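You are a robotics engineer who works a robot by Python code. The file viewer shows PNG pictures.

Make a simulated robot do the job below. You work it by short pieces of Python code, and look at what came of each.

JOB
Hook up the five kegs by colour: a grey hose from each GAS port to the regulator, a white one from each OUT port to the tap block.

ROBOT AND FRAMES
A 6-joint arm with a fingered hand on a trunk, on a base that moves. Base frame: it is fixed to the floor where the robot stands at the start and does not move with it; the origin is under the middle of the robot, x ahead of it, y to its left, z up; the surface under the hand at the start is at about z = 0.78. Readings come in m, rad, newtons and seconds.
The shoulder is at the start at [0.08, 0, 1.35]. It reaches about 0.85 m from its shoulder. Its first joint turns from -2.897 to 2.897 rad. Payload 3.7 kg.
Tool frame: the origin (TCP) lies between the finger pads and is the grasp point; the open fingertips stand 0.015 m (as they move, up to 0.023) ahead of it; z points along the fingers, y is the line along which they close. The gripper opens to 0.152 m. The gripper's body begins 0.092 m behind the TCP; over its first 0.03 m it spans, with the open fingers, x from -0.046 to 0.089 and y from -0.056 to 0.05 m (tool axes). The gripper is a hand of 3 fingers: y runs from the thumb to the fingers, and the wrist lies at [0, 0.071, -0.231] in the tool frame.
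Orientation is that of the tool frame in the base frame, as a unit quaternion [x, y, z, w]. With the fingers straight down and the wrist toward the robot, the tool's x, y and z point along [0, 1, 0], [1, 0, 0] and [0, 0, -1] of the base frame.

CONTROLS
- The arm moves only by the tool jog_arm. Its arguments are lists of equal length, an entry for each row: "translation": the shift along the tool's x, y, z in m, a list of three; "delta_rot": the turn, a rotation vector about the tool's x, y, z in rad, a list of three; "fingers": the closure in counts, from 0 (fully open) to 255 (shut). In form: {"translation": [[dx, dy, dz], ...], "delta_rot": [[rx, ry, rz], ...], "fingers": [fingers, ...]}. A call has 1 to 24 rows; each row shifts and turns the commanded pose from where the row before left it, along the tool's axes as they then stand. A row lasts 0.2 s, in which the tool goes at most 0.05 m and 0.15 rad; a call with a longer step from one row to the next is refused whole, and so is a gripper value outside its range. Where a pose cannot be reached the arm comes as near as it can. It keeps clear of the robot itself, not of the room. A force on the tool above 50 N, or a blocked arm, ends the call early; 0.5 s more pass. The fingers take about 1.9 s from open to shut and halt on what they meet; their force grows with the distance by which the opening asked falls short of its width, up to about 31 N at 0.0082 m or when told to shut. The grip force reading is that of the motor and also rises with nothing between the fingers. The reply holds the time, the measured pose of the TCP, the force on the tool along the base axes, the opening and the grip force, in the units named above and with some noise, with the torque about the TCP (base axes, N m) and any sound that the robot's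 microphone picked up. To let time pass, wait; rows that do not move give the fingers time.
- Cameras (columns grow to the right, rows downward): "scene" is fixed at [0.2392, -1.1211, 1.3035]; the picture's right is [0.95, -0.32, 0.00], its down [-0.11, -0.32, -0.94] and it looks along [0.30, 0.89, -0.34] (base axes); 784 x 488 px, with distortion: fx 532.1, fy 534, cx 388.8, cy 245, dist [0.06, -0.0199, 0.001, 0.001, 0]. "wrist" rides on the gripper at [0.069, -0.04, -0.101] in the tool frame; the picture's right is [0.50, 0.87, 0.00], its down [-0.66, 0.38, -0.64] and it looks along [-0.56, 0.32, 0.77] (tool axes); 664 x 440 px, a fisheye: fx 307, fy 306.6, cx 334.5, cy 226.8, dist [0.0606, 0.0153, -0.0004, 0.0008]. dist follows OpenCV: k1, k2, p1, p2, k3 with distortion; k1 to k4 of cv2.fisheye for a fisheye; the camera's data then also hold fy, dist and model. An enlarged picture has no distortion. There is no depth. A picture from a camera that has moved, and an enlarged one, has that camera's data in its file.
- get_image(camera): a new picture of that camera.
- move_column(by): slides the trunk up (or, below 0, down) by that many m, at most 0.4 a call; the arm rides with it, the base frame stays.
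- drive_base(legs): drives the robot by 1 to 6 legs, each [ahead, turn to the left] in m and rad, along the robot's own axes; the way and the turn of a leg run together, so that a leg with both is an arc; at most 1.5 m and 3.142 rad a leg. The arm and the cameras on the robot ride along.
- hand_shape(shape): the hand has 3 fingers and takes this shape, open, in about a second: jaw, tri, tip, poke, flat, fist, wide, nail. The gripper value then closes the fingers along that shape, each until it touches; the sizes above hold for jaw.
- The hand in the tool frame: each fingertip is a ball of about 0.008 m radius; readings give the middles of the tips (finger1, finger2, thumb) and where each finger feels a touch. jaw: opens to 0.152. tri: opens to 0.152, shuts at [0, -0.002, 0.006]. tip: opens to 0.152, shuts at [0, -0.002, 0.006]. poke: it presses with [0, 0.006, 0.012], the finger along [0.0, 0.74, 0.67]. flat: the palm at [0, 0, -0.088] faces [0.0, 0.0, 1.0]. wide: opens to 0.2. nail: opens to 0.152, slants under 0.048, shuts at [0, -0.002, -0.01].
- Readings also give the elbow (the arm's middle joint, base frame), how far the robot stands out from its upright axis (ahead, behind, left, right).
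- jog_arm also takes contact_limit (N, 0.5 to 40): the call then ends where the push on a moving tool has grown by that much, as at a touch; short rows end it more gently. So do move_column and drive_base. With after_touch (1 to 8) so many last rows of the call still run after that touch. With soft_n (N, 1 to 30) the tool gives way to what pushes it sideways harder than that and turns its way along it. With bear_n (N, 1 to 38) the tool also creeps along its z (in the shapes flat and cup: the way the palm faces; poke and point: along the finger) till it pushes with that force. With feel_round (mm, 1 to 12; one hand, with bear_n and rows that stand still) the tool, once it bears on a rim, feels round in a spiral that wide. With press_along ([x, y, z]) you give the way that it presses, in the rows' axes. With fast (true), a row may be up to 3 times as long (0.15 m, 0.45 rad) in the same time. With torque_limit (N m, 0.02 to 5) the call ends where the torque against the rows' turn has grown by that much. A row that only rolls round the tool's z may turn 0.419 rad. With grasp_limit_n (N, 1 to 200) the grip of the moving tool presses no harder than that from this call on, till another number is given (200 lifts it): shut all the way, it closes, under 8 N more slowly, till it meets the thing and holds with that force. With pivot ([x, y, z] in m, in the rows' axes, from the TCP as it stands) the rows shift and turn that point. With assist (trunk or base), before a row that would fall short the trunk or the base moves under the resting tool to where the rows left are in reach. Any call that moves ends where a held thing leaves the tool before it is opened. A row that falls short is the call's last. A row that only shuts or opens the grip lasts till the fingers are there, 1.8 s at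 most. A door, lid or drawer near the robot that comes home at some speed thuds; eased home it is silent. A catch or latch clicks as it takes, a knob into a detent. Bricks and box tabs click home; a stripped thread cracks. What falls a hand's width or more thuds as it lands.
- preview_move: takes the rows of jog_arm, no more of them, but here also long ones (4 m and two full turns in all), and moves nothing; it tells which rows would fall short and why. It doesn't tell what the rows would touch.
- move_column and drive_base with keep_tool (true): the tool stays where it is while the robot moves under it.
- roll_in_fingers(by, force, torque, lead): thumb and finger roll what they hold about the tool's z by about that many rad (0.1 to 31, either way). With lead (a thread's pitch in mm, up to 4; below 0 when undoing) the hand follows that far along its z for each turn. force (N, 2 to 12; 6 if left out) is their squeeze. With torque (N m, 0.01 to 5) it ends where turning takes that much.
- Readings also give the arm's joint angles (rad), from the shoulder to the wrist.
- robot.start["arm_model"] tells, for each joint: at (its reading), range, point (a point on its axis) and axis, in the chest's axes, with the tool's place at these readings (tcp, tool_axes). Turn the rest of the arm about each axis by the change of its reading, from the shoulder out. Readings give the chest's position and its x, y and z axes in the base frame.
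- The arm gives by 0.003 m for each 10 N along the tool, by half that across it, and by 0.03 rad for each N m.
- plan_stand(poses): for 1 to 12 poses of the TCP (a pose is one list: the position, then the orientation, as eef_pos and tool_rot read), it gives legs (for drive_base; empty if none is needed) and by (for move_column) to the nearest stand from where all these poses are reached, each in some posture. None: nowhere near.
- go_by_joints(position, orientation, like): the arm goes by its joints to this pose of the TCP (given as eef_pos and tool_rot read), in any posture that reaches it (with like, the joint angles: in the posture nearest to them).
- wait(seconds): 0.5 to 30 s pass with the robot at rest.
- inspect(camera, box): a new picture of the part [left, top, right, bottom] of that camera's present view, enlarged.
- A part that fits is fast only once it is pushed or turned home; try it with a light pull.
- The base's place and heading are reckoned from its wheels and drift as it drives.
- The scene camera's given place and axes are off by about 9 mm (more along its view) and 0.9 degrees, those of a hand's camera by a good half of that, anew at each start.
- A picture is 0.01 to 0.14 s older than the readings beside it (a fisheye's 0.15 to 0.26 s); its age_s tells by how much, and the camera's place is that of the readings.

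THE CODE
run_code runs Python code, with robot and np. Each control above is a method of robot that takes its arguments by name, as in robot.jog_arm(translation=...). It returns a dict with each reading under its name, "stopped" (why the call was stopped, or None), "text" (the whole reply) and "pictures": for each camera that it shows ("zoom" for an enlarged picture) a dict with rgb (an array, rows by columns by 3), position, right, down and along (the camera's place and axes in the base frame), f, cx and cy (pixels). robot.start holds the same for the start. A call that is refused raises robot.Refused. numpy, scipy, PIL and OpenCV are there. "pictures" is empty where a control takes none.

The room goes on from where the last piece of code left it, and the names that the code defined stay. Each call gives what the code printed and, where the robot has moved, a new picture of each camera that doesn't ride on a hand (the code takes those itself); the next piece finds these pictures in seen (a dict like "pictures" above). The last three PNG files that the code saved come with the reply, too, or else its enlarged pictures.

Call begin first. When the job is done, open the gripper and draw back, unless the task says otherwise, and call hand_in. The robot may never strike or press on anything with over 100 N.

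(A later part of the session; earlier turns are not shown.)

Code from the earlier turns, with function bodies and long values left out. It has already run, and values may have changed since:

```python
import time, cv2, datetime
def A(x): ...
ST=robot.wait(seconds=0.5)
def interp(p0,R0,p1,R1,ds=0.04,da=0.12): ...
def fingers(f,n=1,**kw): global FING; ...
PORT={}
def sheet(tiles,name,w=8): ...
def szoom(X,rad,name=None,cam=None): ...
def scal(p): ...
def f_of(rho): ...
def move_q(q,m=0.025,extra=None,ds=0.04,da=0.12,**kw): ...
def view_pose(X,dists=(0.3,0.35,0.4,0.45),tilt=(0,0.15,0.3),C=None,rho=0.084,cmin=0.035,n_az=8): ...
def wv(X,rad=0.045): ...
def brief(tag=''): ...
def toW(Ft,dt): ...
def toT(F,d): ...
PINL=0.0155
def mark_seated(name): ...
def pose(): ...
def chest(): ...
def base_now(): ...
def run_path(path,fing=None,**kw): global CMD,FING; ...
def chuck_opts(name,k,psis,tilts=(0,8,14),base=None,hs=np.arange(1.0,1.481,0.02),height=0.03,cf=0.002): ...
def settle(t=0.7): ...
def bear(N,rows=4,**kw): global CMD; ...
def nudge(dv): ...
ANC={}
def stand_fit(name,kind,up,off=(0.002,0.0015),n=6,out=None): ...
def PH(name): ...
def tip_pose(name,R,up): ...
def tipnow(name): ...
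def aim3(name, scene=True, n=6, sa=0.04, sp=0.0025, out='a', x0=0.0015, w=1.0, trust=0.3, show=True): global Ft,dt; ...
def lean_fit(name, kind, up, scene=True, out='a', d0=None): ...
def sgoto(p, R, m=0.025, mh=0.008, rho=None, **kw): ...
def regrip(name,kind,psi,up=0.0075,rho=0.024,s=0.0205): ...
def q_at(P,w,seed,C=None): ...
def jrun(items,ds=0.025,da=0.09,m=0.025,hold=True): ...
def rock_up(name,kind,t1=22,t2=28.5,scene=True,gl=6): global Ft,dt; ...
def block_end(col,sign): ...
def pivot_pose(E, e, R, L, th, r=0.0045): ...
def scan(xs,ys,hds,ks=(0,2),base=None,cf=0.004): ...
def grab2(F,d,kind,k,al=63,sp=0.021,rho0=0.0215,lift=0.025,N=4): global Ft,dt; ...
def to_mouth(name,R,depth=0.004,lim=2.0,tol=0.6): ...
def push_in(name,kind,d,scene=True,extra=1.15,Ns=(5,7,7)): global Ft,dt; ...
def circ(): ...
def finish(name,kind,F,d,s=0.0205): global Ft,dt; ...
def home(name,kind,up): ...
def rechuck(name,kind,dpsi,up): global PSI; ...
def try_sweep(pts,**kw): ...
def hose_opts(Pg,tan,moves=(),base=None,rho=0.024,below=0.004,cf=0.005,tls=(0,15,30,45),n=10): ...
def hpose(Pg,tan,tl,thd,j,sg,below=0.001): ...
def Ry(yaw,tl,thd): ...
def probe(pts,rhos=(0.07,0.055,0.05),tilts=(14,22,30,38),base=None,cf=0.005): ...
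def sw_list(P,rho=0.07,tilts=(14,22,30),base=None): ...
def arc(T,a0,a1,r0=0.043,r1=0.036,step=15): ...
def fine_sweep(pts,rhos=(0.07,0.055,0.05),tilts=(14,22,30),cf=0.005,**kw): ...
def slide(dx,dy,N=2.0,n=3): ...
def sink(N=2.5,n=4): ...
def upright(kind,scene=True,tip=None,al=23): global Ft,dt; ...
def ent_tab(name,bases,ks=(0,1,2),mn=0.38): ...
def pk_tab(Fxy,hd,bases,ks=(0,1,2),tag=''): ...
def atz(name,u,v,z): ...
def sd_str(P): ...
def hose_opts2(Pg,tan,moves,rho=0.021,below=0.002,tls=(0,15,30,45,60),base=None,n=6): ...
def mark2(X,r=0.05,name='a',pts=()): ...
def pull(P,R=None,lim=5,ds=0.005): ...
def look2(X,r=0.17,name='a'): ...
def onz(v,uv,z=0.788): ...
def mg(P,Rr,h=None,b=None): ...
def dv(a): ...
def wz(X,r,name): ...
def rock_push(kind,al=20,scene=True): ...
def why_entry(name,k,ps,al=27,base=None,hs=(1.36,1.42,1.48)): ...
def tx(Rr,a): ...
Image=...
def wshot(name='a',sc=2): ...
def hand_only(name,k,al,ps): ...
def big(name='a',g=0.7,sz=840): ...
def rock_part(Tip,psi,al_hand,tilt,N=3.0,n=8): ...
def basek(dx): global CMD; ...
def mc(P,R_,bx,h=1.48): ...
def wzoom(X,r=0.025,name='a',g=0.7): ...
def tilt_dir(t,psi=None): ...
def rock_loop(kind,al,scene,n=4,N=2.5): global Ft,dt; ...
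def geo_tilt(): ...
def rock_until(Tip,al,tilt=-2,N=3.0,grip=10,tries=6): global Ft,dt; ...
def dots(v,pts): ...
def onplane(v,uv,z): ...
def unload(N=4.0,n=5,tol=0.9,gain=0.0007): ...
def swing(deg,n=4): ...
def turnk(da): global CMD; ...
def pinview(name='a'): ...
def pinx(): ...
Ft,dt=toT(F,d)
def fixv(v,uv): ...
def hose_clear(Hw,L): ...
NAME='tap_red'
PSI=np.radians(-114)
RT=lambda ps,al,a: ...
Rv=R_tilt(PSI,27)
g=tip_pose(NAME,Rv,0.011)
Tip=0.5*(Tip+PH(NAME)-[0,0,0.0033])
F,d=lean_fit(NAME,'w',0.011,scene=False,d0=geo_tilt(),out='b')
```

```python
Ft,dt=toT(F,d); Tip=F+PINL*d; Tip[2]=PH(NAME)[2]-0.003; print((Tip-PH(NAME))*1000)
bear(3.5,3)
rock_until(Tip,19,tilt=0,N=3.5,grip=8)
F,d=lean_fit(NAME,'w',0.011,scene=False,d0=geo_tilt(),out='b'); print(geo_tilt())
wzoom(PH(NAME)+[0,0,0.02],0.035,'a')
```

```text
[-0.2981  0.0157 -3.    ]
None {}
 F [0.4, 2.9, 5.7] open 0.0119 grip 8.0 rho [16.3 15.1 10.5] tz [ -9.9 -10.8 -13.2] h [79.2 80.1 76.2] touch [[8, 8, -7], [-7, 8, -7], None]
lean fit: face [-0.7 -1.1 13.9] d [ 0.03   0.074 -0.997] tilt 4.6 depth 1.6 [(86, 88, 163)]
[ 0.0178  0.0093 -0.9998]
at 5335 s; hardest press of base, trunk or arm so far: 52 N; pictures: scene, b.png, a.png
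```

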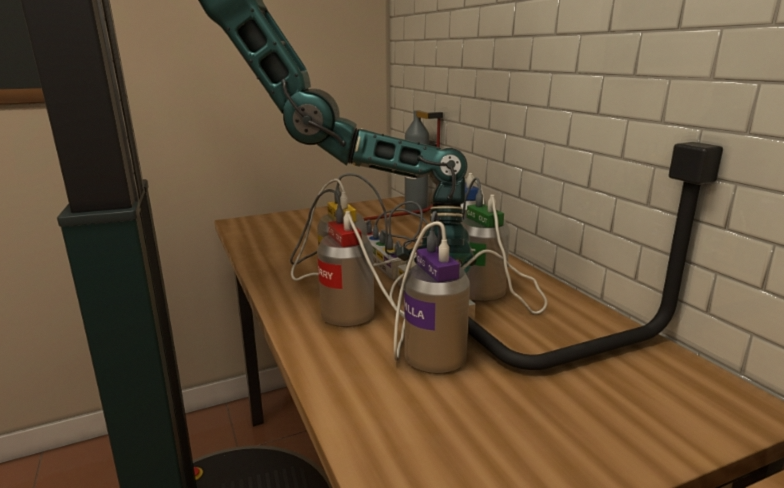

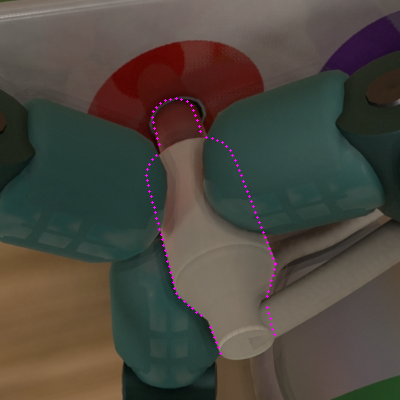

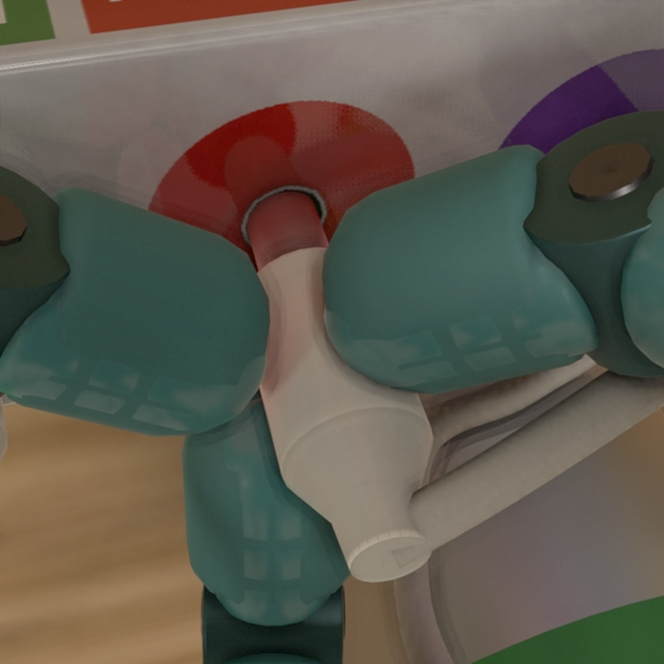

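```python
Ft,dt=toT(F,d); z0=pose()[0][2]
fingers(255,1,grasp_limit_n=11); bear(5,4); print(tipnow(NAME).round(1),ST['mean force'])
unload(5.0,n=4,tol=0.8,gain=0.0005); print(tipnow(NAME).round(1))
bear(6.5,5); print(tipnow(NAME).round(1),ST['mean force']); brief()
F,d=lean_fit(NAME,'w',float(np.clip(PINL+tipnow(NAME)[2]/1000,0.005,0.013)),scene=False,d0=geo_tilt(),out='b'); print(geo_tilt())
wzoom(PH(NAME)+[0,0,0.02],0.035,'a')
```

```text
[-0.1  0.4 -3.1] [0.89, 1.45, 2.17]
unload [0.56, 1.83, 4.37] [ 663.4 -224.4  845. ]
unload [0.72, 0.61, 4.54] [ 663.3 -224.1  843.8]
unload [0.08, 1.36, 5.02] [ 663.3 -224.   843.7]
unload [0.19, 0.45, 3.33] [ 663.1 -222.4  840.2]
[ 0.   3.2 -8.6]
[ 0.1  2.3 -8.7] [0.95, 0.81, 4.46]
 F [0.95, 0.81, 4.46] open 0.0094 grip 10.8 rho [16.  14.6  6.6] tz [-10.9  -9.1 -13.2] h [73.3 70.9 70.4] touch [[9, 8, -7], [-7, 9, -7], [0, 0, -7]]
lean fit: face [-0.4  0.4  6.8] d [ 0.02   0.025 -0.999] tilt 1.9 depth 8.7 [(67, 69, 163)]
[-0.0105 -0.0713 -0.9974]
at 5348 s; hardest press of base, trunk or arm so far: 52 N; pictures: scene, b.png, a.png
```

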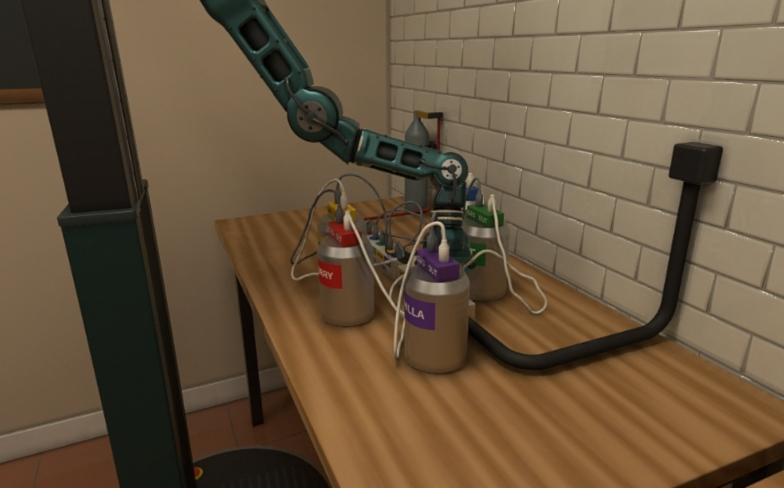

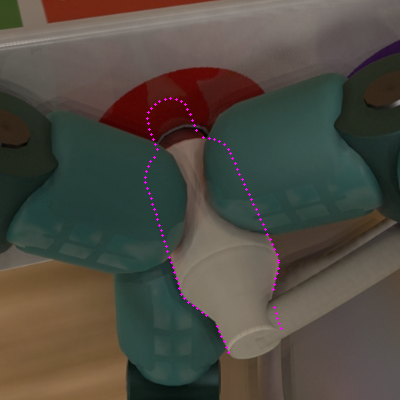

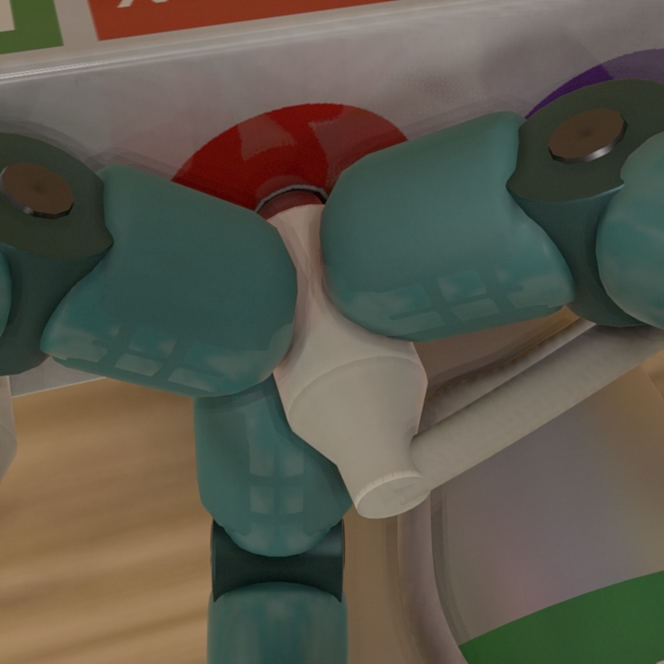

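```python
print(chuck_opts(NAME,2,(-122,-118,-114,-110),tilts=(0,),hs=A([1.48])))
regrip(NAME,'w',PSI,0.007,rho=0.023)
F,d=stand_fit(NAME,'w',0.007,ANC[NAME,'w'][:2],out='b')
wshot('a',1.6)
```

```text
[]
open F [0.03, 0.12, -0.42] open 0.0293 grip 0.2 rho [23.  23.2 23.9] tz [-10.4  -9.5 -10.5] h [75.6 74.5 64. ] touch []
chuck pose (15, 31, 0.0066) 0.33
upright F [0.2, -0.49, 0.05] open 0.0299 grip 0.0 rho [23.5 23.2 23.9] tz [ -9.7  -9.5 -10.5] h [77.1 77.2 78. ] touch []
  fit 107 tip [ 662.4 -219.3  822.4] [-0.0484 -0.023  -0.9986] [(107, 127, 144)] []
  fit 41 tip [ 663.  -221.   822.3] [ 0.0286 -0.026  -0.9993] [(41, 57, 133)] []
standing [-3.6 -1.   7.1] [-0.048 -0.023 -0.999]
at 5354 s; hardest press of base, trunk or arm so far: 52 N; pictures: scene, b.png, a.png
```

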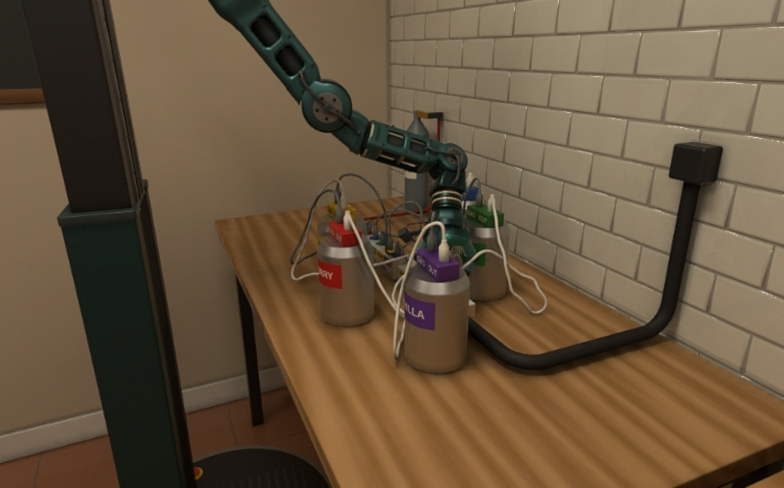

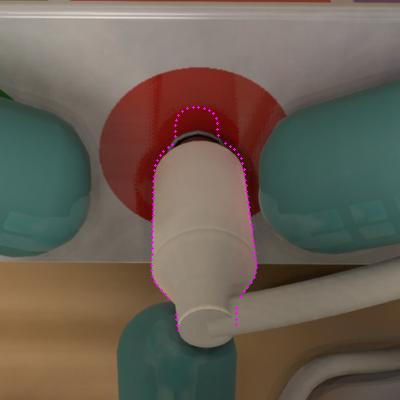

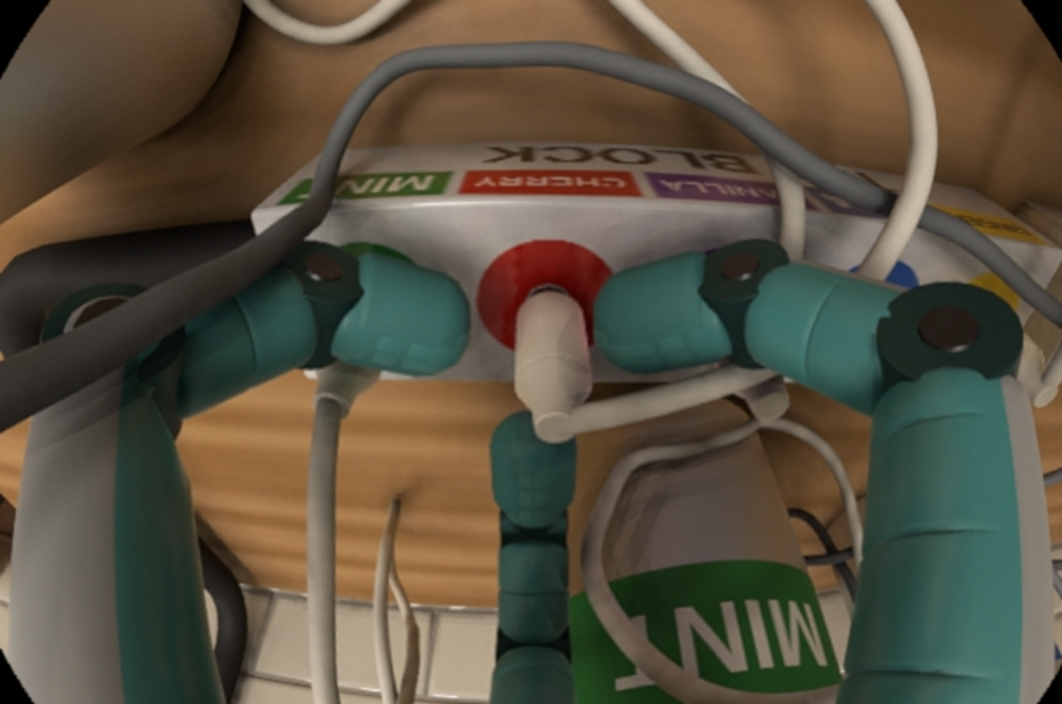

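```python
p,R=pose()
res=[mc(p+[-0.001,0.002,dz],R,base_now()[0],chest()[0][2]) for dz in (0,-0.006,-0.012,-0.018,0.03,0.05)]; print(res)
assert res[2] is not None and res[2][0]>0.1
sn=finish(NAME,'w',F,d)
wshot('a',1.6)
```

```text
[(0.34, 0.042, 0.006), (0.28, 0.038, 0.006), (0.21, 0.033, 0.006), (0.12, 0.029, 0.001), (0.36, 0.059, 0.02), (0.28, 0.064, 0.028)]
chuck F [0.12, 0.03, 0.25] open 0.0111 grip 4.3 rho [13.7 17.7 11.5] tz [-10.3  -9.6 -10.9] h [78.8 78.3 79.5] touch [[6, 6, -8], [-8, 6, -10], [0, -4, -11]]
chuck F [-0.33, 0.27, 0.34] open 0.0101 grip 9.9 rho [13.7 16.3 10. ] tz [-10.3  -9.9 -11.1] h [78.9 78.6 79.7] touch [[6, 6, -6], [-9, 6, -10], [0, -5, -10]]
centre off [-1.4  3.4] [-0.33  0.27]
6N tip xy [-1.1 -1.6] depth 8.7 tilt 0.2 F [-1.7, 0.67, 5.32] grip 31.0 0.0095 []
12N tip xy [-2.6 -0.8] depth 11.3 tilt 0.2 F [-2.45, 1.06, 10.47] grip 30.5 0.0096 []
21N tip xy [-3.  -2.3] depth 15.5 tilt 0.3 F [-4.64, 1.53, 17.53] grip 31.4 0.0107 ['heard: snap']
    {'heard': 'snap'} None
pressed F [-4.64, 1.53, 17.53] open 0.0107 grip 31.4 rho [14.3 16.3 10. ] tz [-11.5  -9.9 -11.1] h [72.9 71.6 72.6] touch [[6, 6, -4], [-9, 7, -7], [-2, -4, -5]]
eased tip xy [-3.2 -1.2] depth 15.3 tilt 0.0 F [-2.04, 1.02, 5.82] grip 31.2 0.0093 []
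SNAP
at 5365 s; hardest press of base, trunk or arm so far: 52 N; pictures: scene, a.png
```

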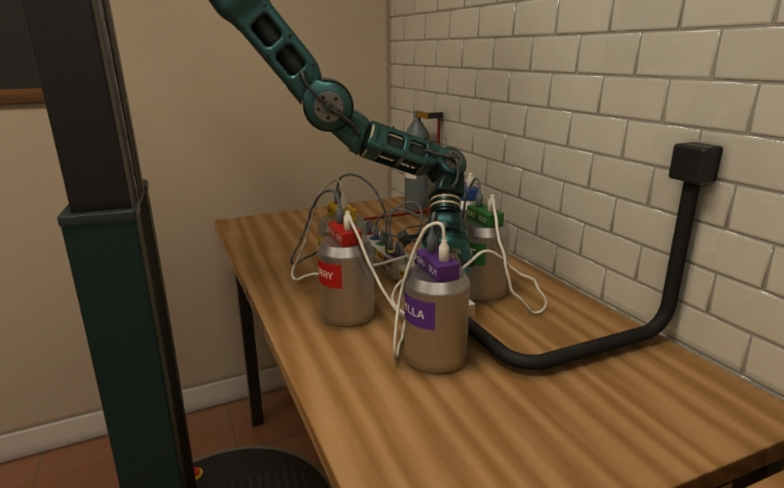

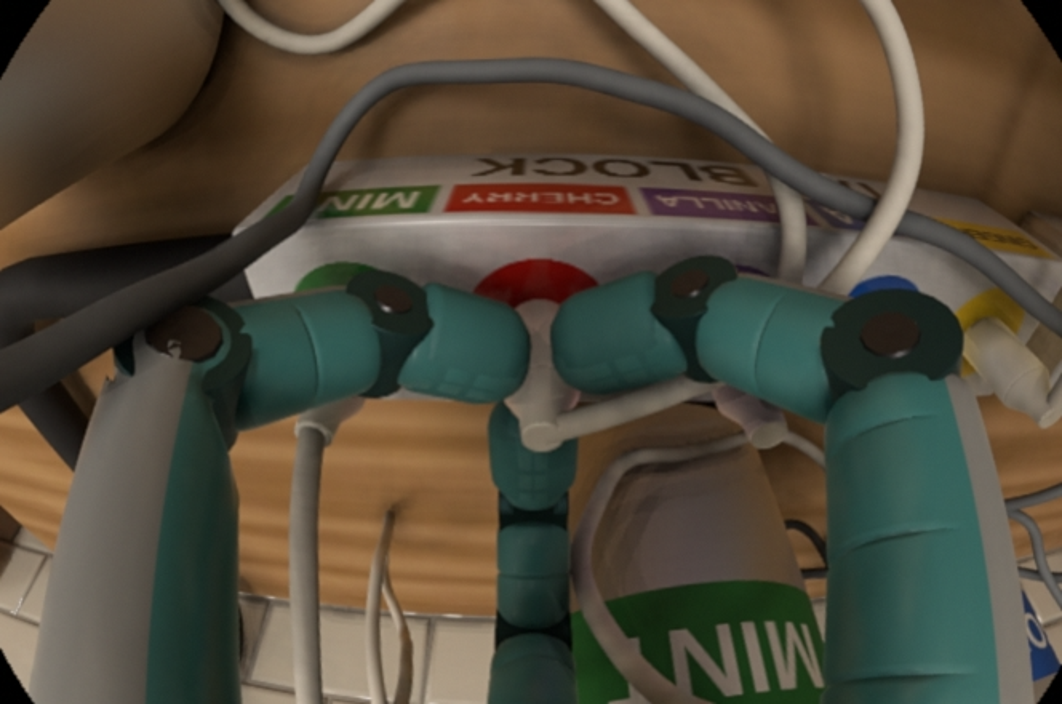

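```python
nudge([0,0,0.0015]); fingers(f_of(0.024),2,grasp_limit_n=5); settle(0.5); brief('open')
p,R=pose(); r=run_path(interp(p,R,p+[0.001,-0.002,0.035],R,0.003),contact_limit=2.5); settle(0.5); brief('up')
mark_seated(NAME); wshot('a',1.6)
wzoom(PH(NAME)+[0,0,0.015],0.03,'b')
```

```text
open F [-0.18, -0.35, 0.15] open 0.0335 grip 0.0 rho [25.  25.5 25.4] tz [ -9.6 -10.2 -10.4] h [73.  73.8 73.9] touch []
up F [0.16, -0.28, -0.33] open 0.0327 grip 0.0 rho [23.2 25.5 24. ] tz [-10.7 -10.2 -10.2] h [108.7 108.4 108.3] touch []
at 5370 s; hardest press of base, trunk or arm so far: 52 N; pictures: scene, a.png, b.png
```

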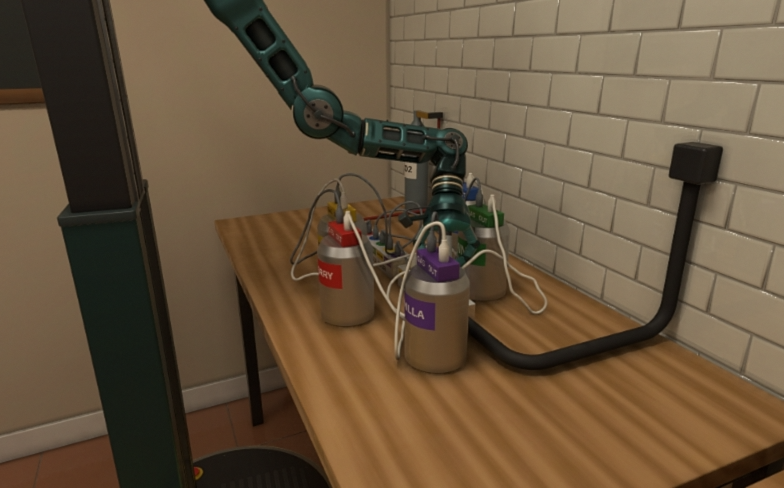

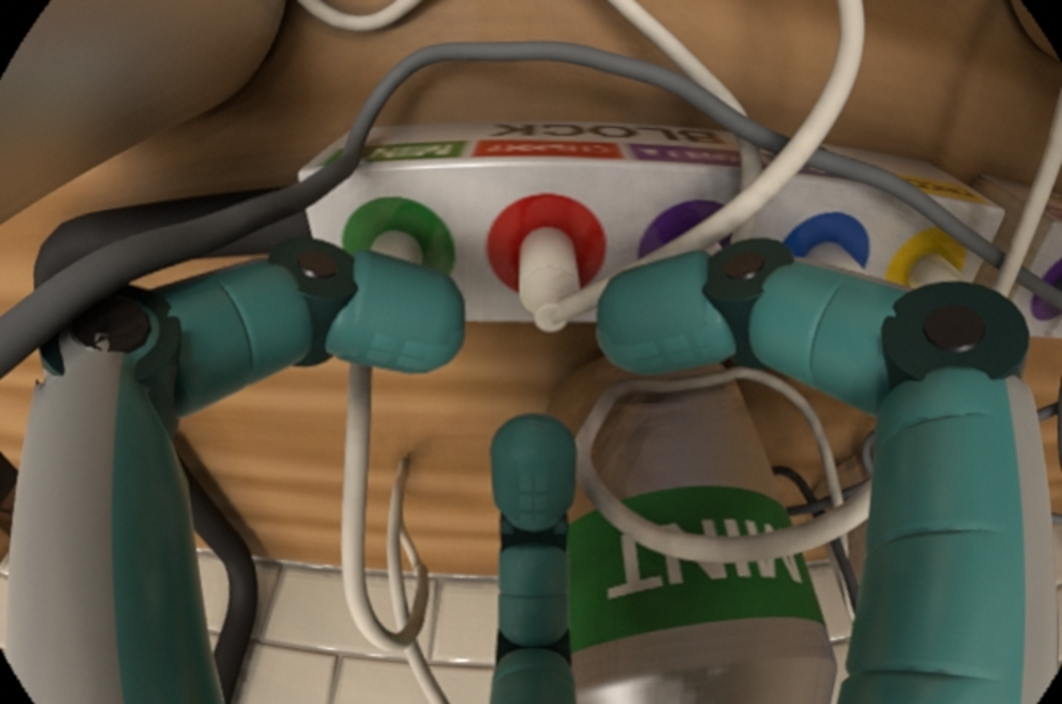

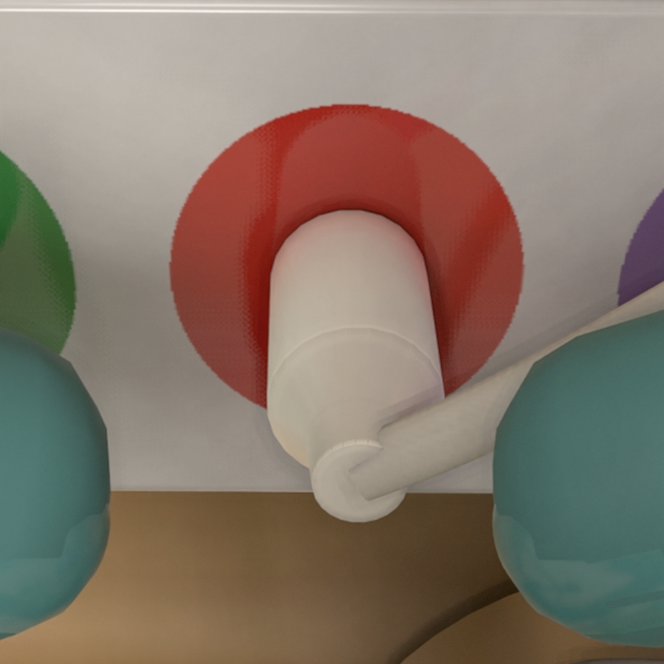

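```python
p,R=pose(); r=run_path(interp(p,R,p+[0.0,-0.005,0.045],R,0.004),contact_limit=2.5); settle(0.5); brief('up')
p,R=pose(); bx=base_now()[0]
for P,a in [(p,0),(p+[0,0,0.04],8),(p+[0,0,0.09],16),(p+[0,0,0.15],25)]:
    print(P.round(3),[mc(P,tx(R,a),x,1.48) for x in (bx,bx-0.06,bx-0.12,bx-0.16)])
wshot('a',1.6)
```

```text
up F [-0.2, 0.09, -0.04] open 0.0327 grip 0.0 rho [23.2 25.5 24. ] tz [-10.7 -10.2 -10.2] h [151.8 151.5 151.4] touch []
[ 0.665 -0.228  0.921] [(0.22, 0.057, 0.045), (0.28, 0.057, 0.045), None, None]
[ 0.665 -0.228  0.961] [(0.16, 0.052, 0.045), (0.25, 0.052, 0.045), (0.25, 0.053, 0.045), None]
[ 0.665 -0.228  1.011] [(0.11, 0.068, 0.034), (0.17, 0.072, 0.034), (0.27, 0.072, 0.034), (0.4, 0.072, 0.034)]
[ 0.665 -0.228  1.071] [(0.05, 0.07, 0.061), (0.1, 0.094, 0.061), (0.19, 0.105, 0.061), (0.27, 0.105, 0.061)]
at 5374 s; hardest press of base, trunk or arm so far: 52 N; pictures: scene, a.png
```

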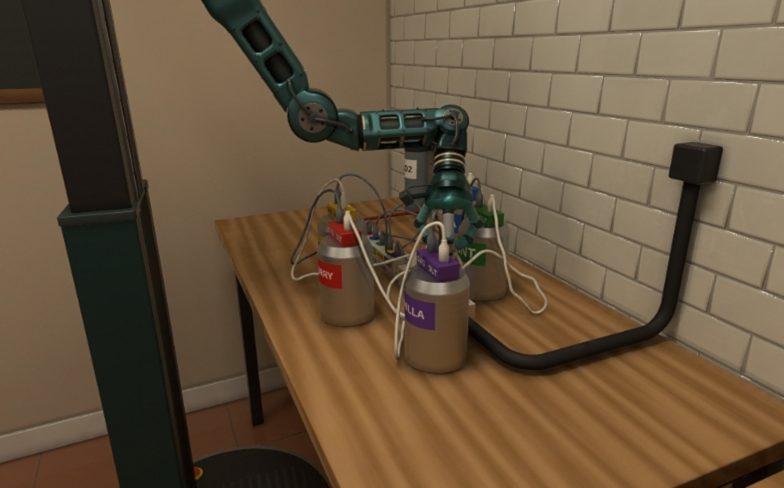

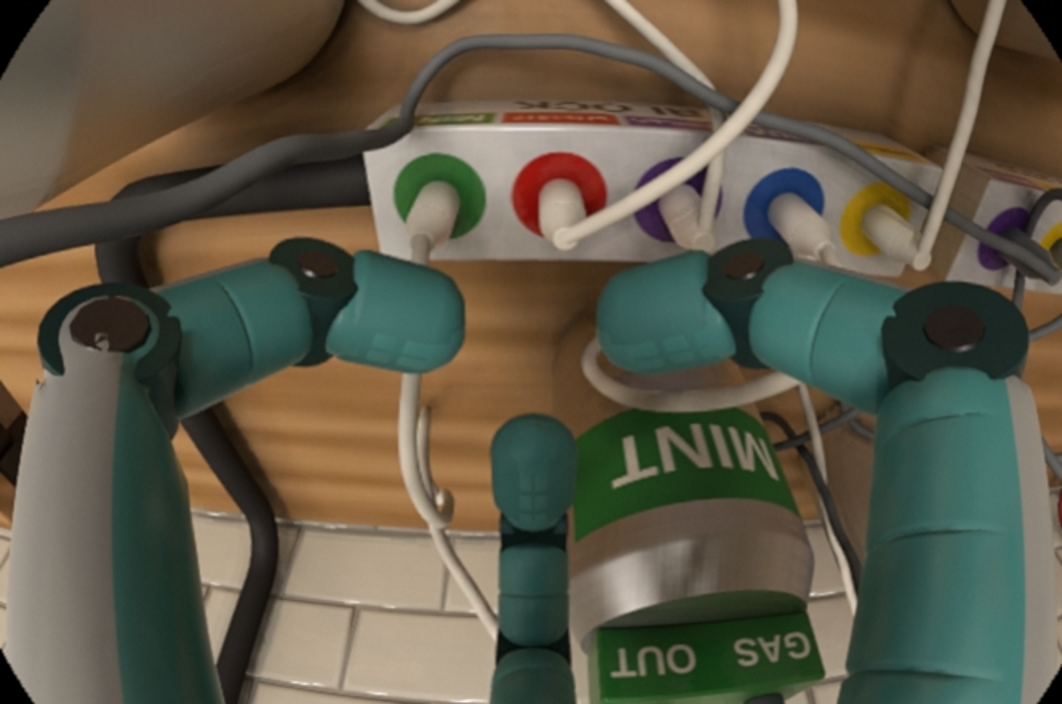

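```python
p,R=pose()
pull(p+[0,0.003,0.04],tx(R,8),3,ds=0.005)
basek(-0.07)
pull(p+[0,0.008,0.09],tx(R,16),3,ds=0.005)
basek(-0.07)
pull(p+[0,0.01,0.16],tx(R,25),3,ds=0.007)
pull(p+[-0.01,0.01,0.22],tx(R,32),3,ds=0.007)
wshot('a',1.6)
```

```text
pulled F [0.24, 0.34, 0.11] open 0.0327 grip 0.0 rho [23.2 25.5 24. ] tz [-10.7 -10.2 -10.2] h [189.3 194.5 189.6] touch []
[ 0.6671 -0.2253  0.9608]
basek margin 0.16 clear 0.056
None {} [ 0.1154 -0.084  -0.0074]
 F [-0.19, -0.09, -0.18] open 0.0327 grip 0.0 rho [23.2 25.5 24. ] tz [-10.7 -10.2 -10.2] h [189.4 194.6 189.7] touch []
pulled F [0.37, 0.04, 0.09] open 0.0327 grip 0.0 rho [23.2 25.5 24. ] tz [-10.7 -10.2 -10.2] h [238.2 248.6 238.9] touch []
[ 0.6641 -0.2212  1.0118]
basek margin 0.16 clear 0.077
None {} [ 0.0469 -0.0844 -0.0044]
 F [-0.01, -0.03, -0.3] open 0.0327 grip 0.1 rho [23.2 25.5 24. ] tz [-10.7 -10.2 -10.2] h [237.2 247.6 237.9] touch []
pulled F [-0.04, 0.16, 0.1] open 0.0327 grip 0.1 rho [23.2 25.5 24. ] tz [-10.7 -10.2 -10.2] h [305.8 322.1 307. ] touch []
[ 0.6631 -0.2169  1.0821]
pulled F [0.04, 0.4, -0.02] open 0.0327 grip 0.0 rho [23.2 25.5 24. ] tz [-10.7 -10.2 -10.2] h [362.3 383.1 364.5] touch []
[ 0.6551 -0.217   1.141 ]
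at 5392 s; hardest press of base, trunk or arm so far: 52 N; pictures: scene, a.png
```

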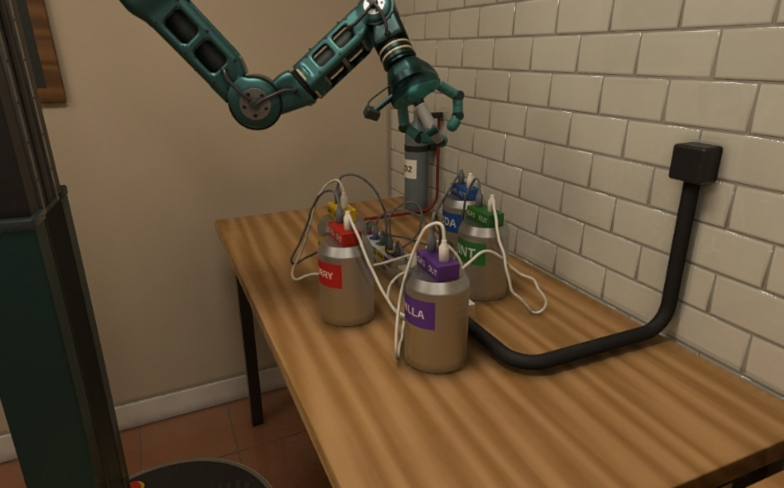

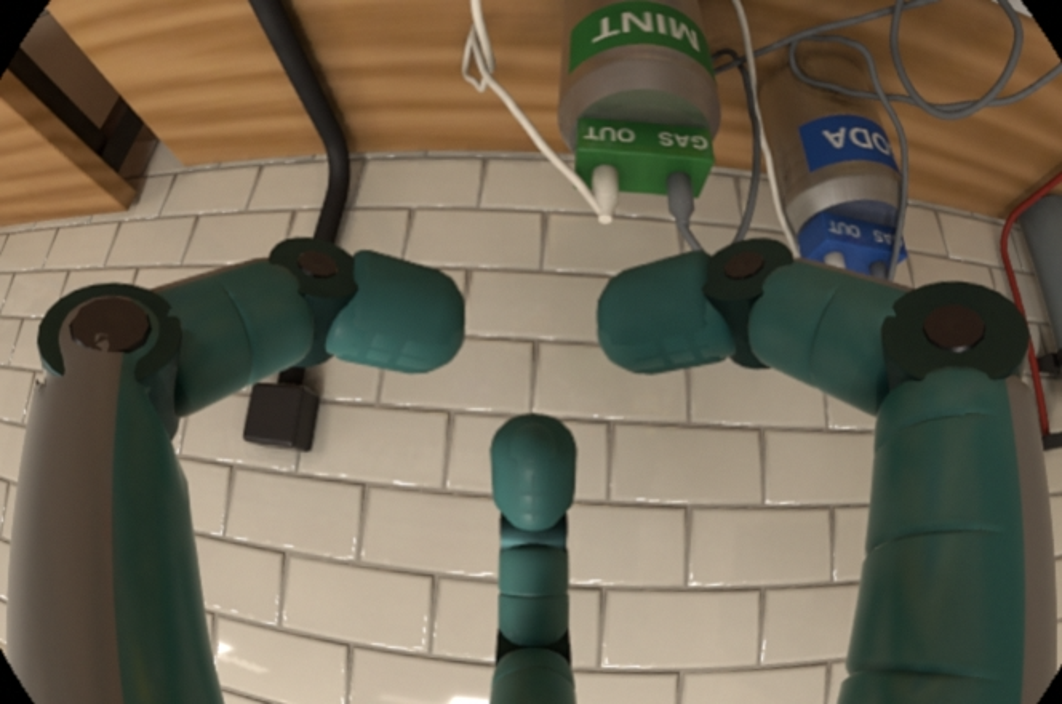

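```python
fingers(f_of(0.08)); 
X=A([0.68,0.02,0.85])
b=view_pose(X,dists=(0.5,0.55,0.6),tilt=(0,0.15,0.3),rho=0.08,cmin=0.06); print(b); move_q(b[1],m=0.04); settle()
VA=wv(X,0.26); Image.fromarray(VA['rgb']).save('a.png'); big('a',0.8,1200); print(VA['position'])
VB=wv(A([0.73,0.09,0.85]),0.14); Image.fromarray(VB['rgb']).save('b.png'); big('b',0.8,1100)
```

```text
(np.float64(1.7447106646677981), array([ 0.0984,  0.6533,  1.6331,  1.1535, -1.6879,  1.653 ]), 0.5, 0)
[0.6812 0.0207 1.3311]
at 5401 s; hardest press of base, trunk or arm so far: 52 N; pictures: scene, a.png, b.png
```

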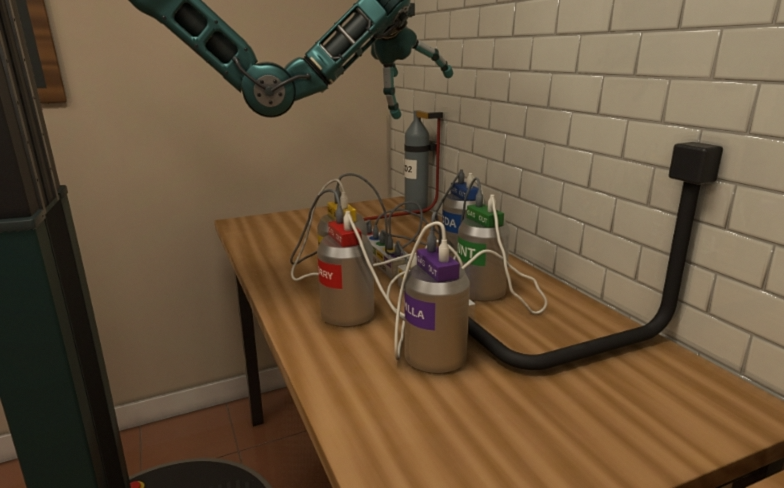

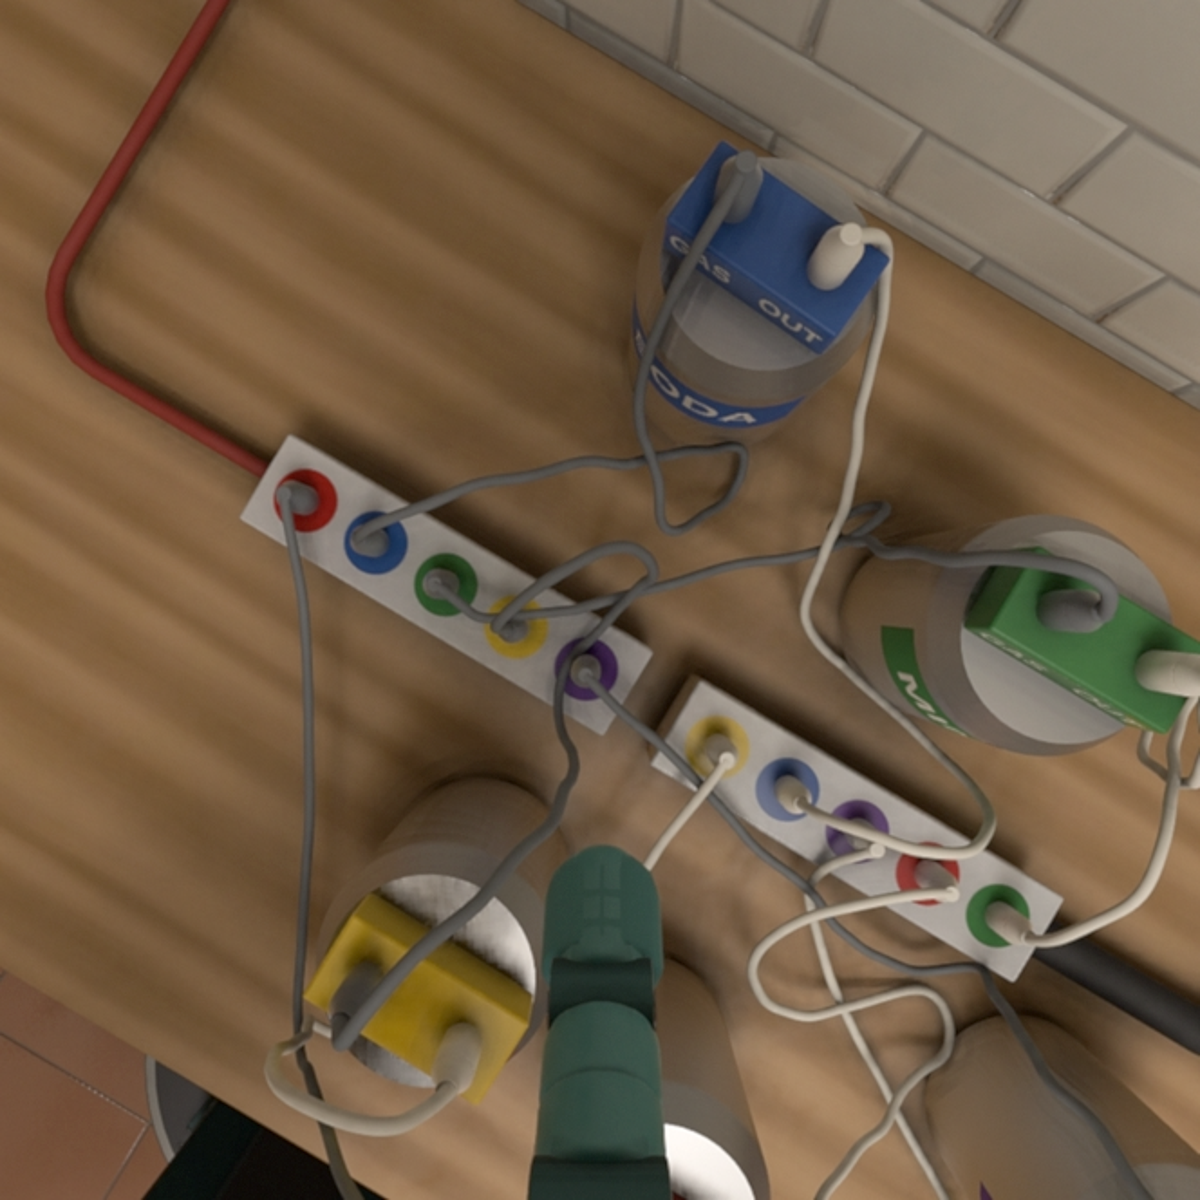

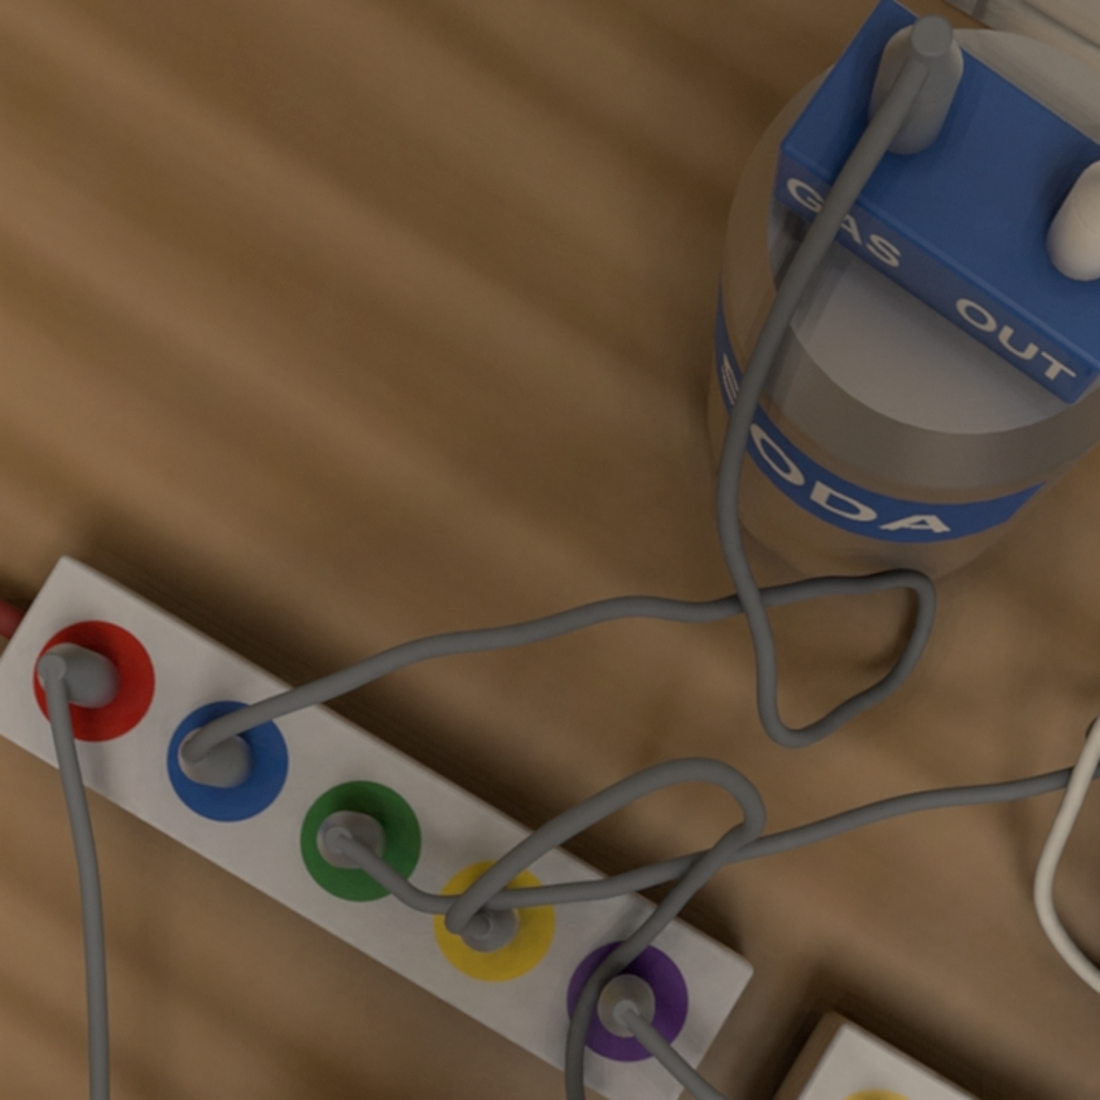

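```python
ims=[]
for c in ('red','yellow','purple','green','blue'):
    X=(PORT['gas_'+c]+PORT['out_'+c])/2+[0,0,0.012]; s=scal(szoom(X,0.035)); im=cv2.resize(s['rgb'],(560,350)); ims.append(np.clip(255*(im/255.)**0.75,0,255).astype(np.uint8))
s=scal(szoom(PORT['reg_green']+[0,0,0.012],0.05)); im=cv2.resize(s['rgb'],(560,350)); ims.append(np.clip(255*(im/255.)**0.75,0,255).astype(np.uint8))
sheet(ims,'a.png',3)
st=robot.start['pictures']['scene']['rgb']; now=robot.get_image(camera='scene')['pictures']['scene']['rgb']
crop=lambda im: cv2.resize(im[90:400,260:580],(800,775),interpolation=cv2.INTER_CUBIC)
Image.fromarray(np.concatenate([crop(st),crop(now)],1)).save('b.png')
```

```text
at 5401 s; hardest press of base, trunk or arm so far: 52 N; pictures: a.png, b.png
```

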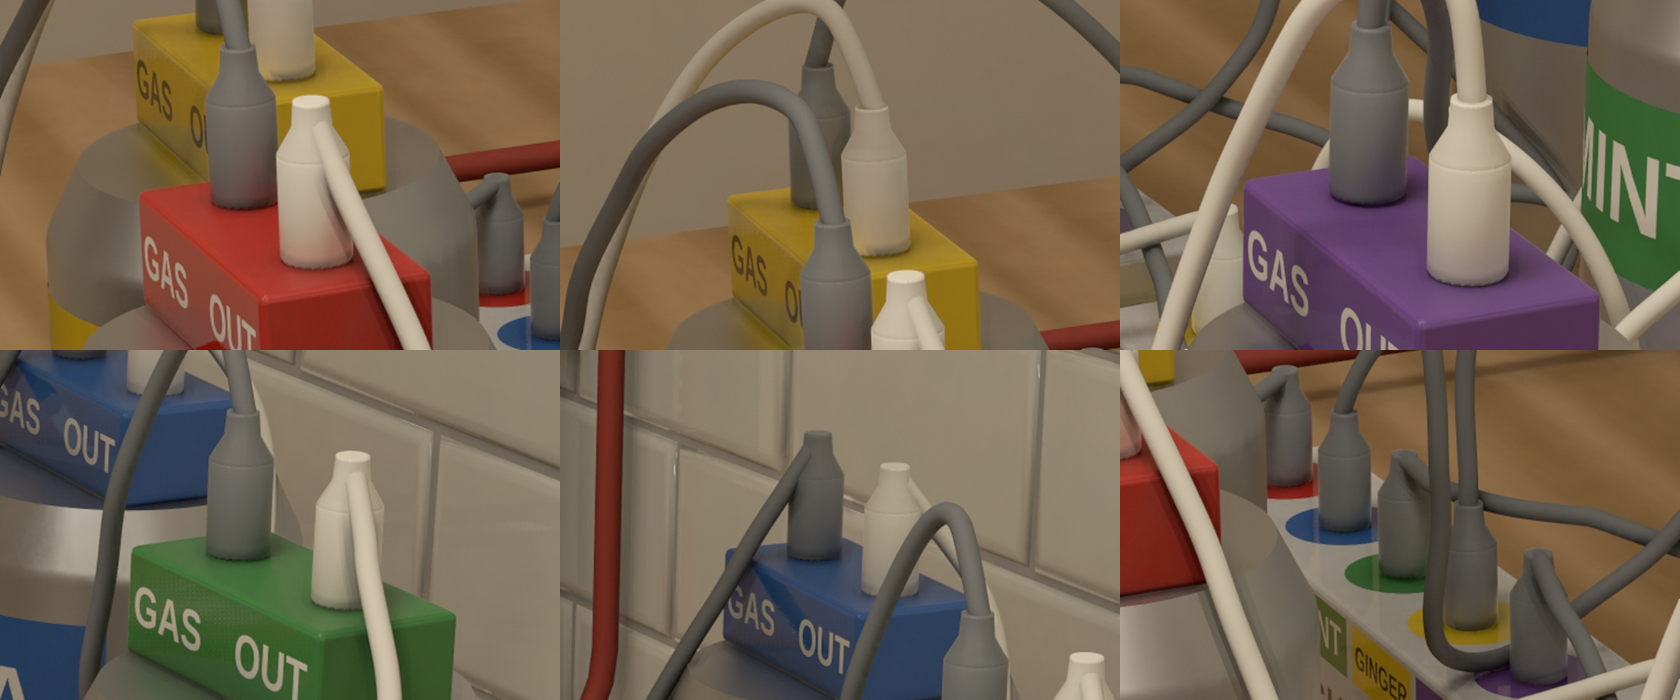

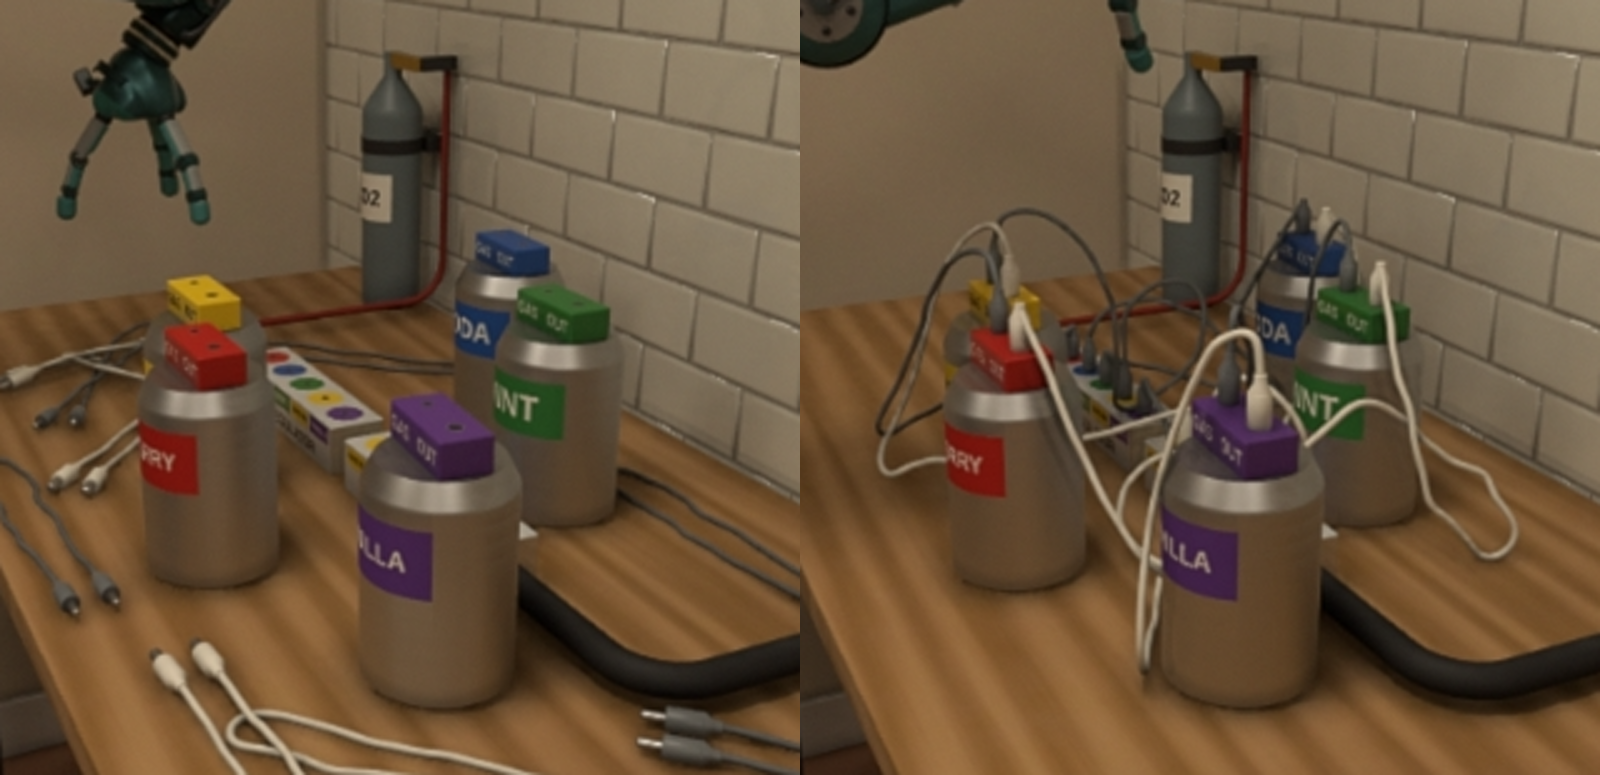

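```python
X=A([0.56,-0.2,0.86])
b=view_pose(X,dists=(0.48,0.52,0.56),tilt=(0,0.15,0.3),rho=0.08,cmin=0.06); print(b); move_q(b[1],m=0.04); settle()
VA=wv(X,0.25); Image.fromarray(VA['rgb']).save('a.png'); big('a',0.8,1100); print(VA['position'])
X=PORT['tap_purple']+[0,0,0.01]
b=view_pose(X,dists=(0.36,0.4,0.44),tilt=(0.45,0.55),rho=0.08,cmin=0.05,n_az=12); print(b); move_q(b[1],m=0.04); settle()
VB=wv(X,0.115); Image.fromarray(VB['rgb']).save('b.png'); big('b',0.8,1100); print(VB['position'])
```

```text
(np.float64(1.6286589525091906), array([ 0.6418,  0.3958,  2.0948,  1.2697, -1.8338,  1.8189]), 0.48, 0)
[ 0.5609 -0.2001  1.3207]
(np.float64(1.9610612703773516), array([ 0.1121,  0.4258,  1.5327,  0.7041, -1.6071,  1.2327]), 0.36, 0.45)
[ 0.6627 -0.0241  1.1489]
at 5407 s; hardest press of base, trunk or arm so far: 52 N; pictures: scene, a.png, b.png
```

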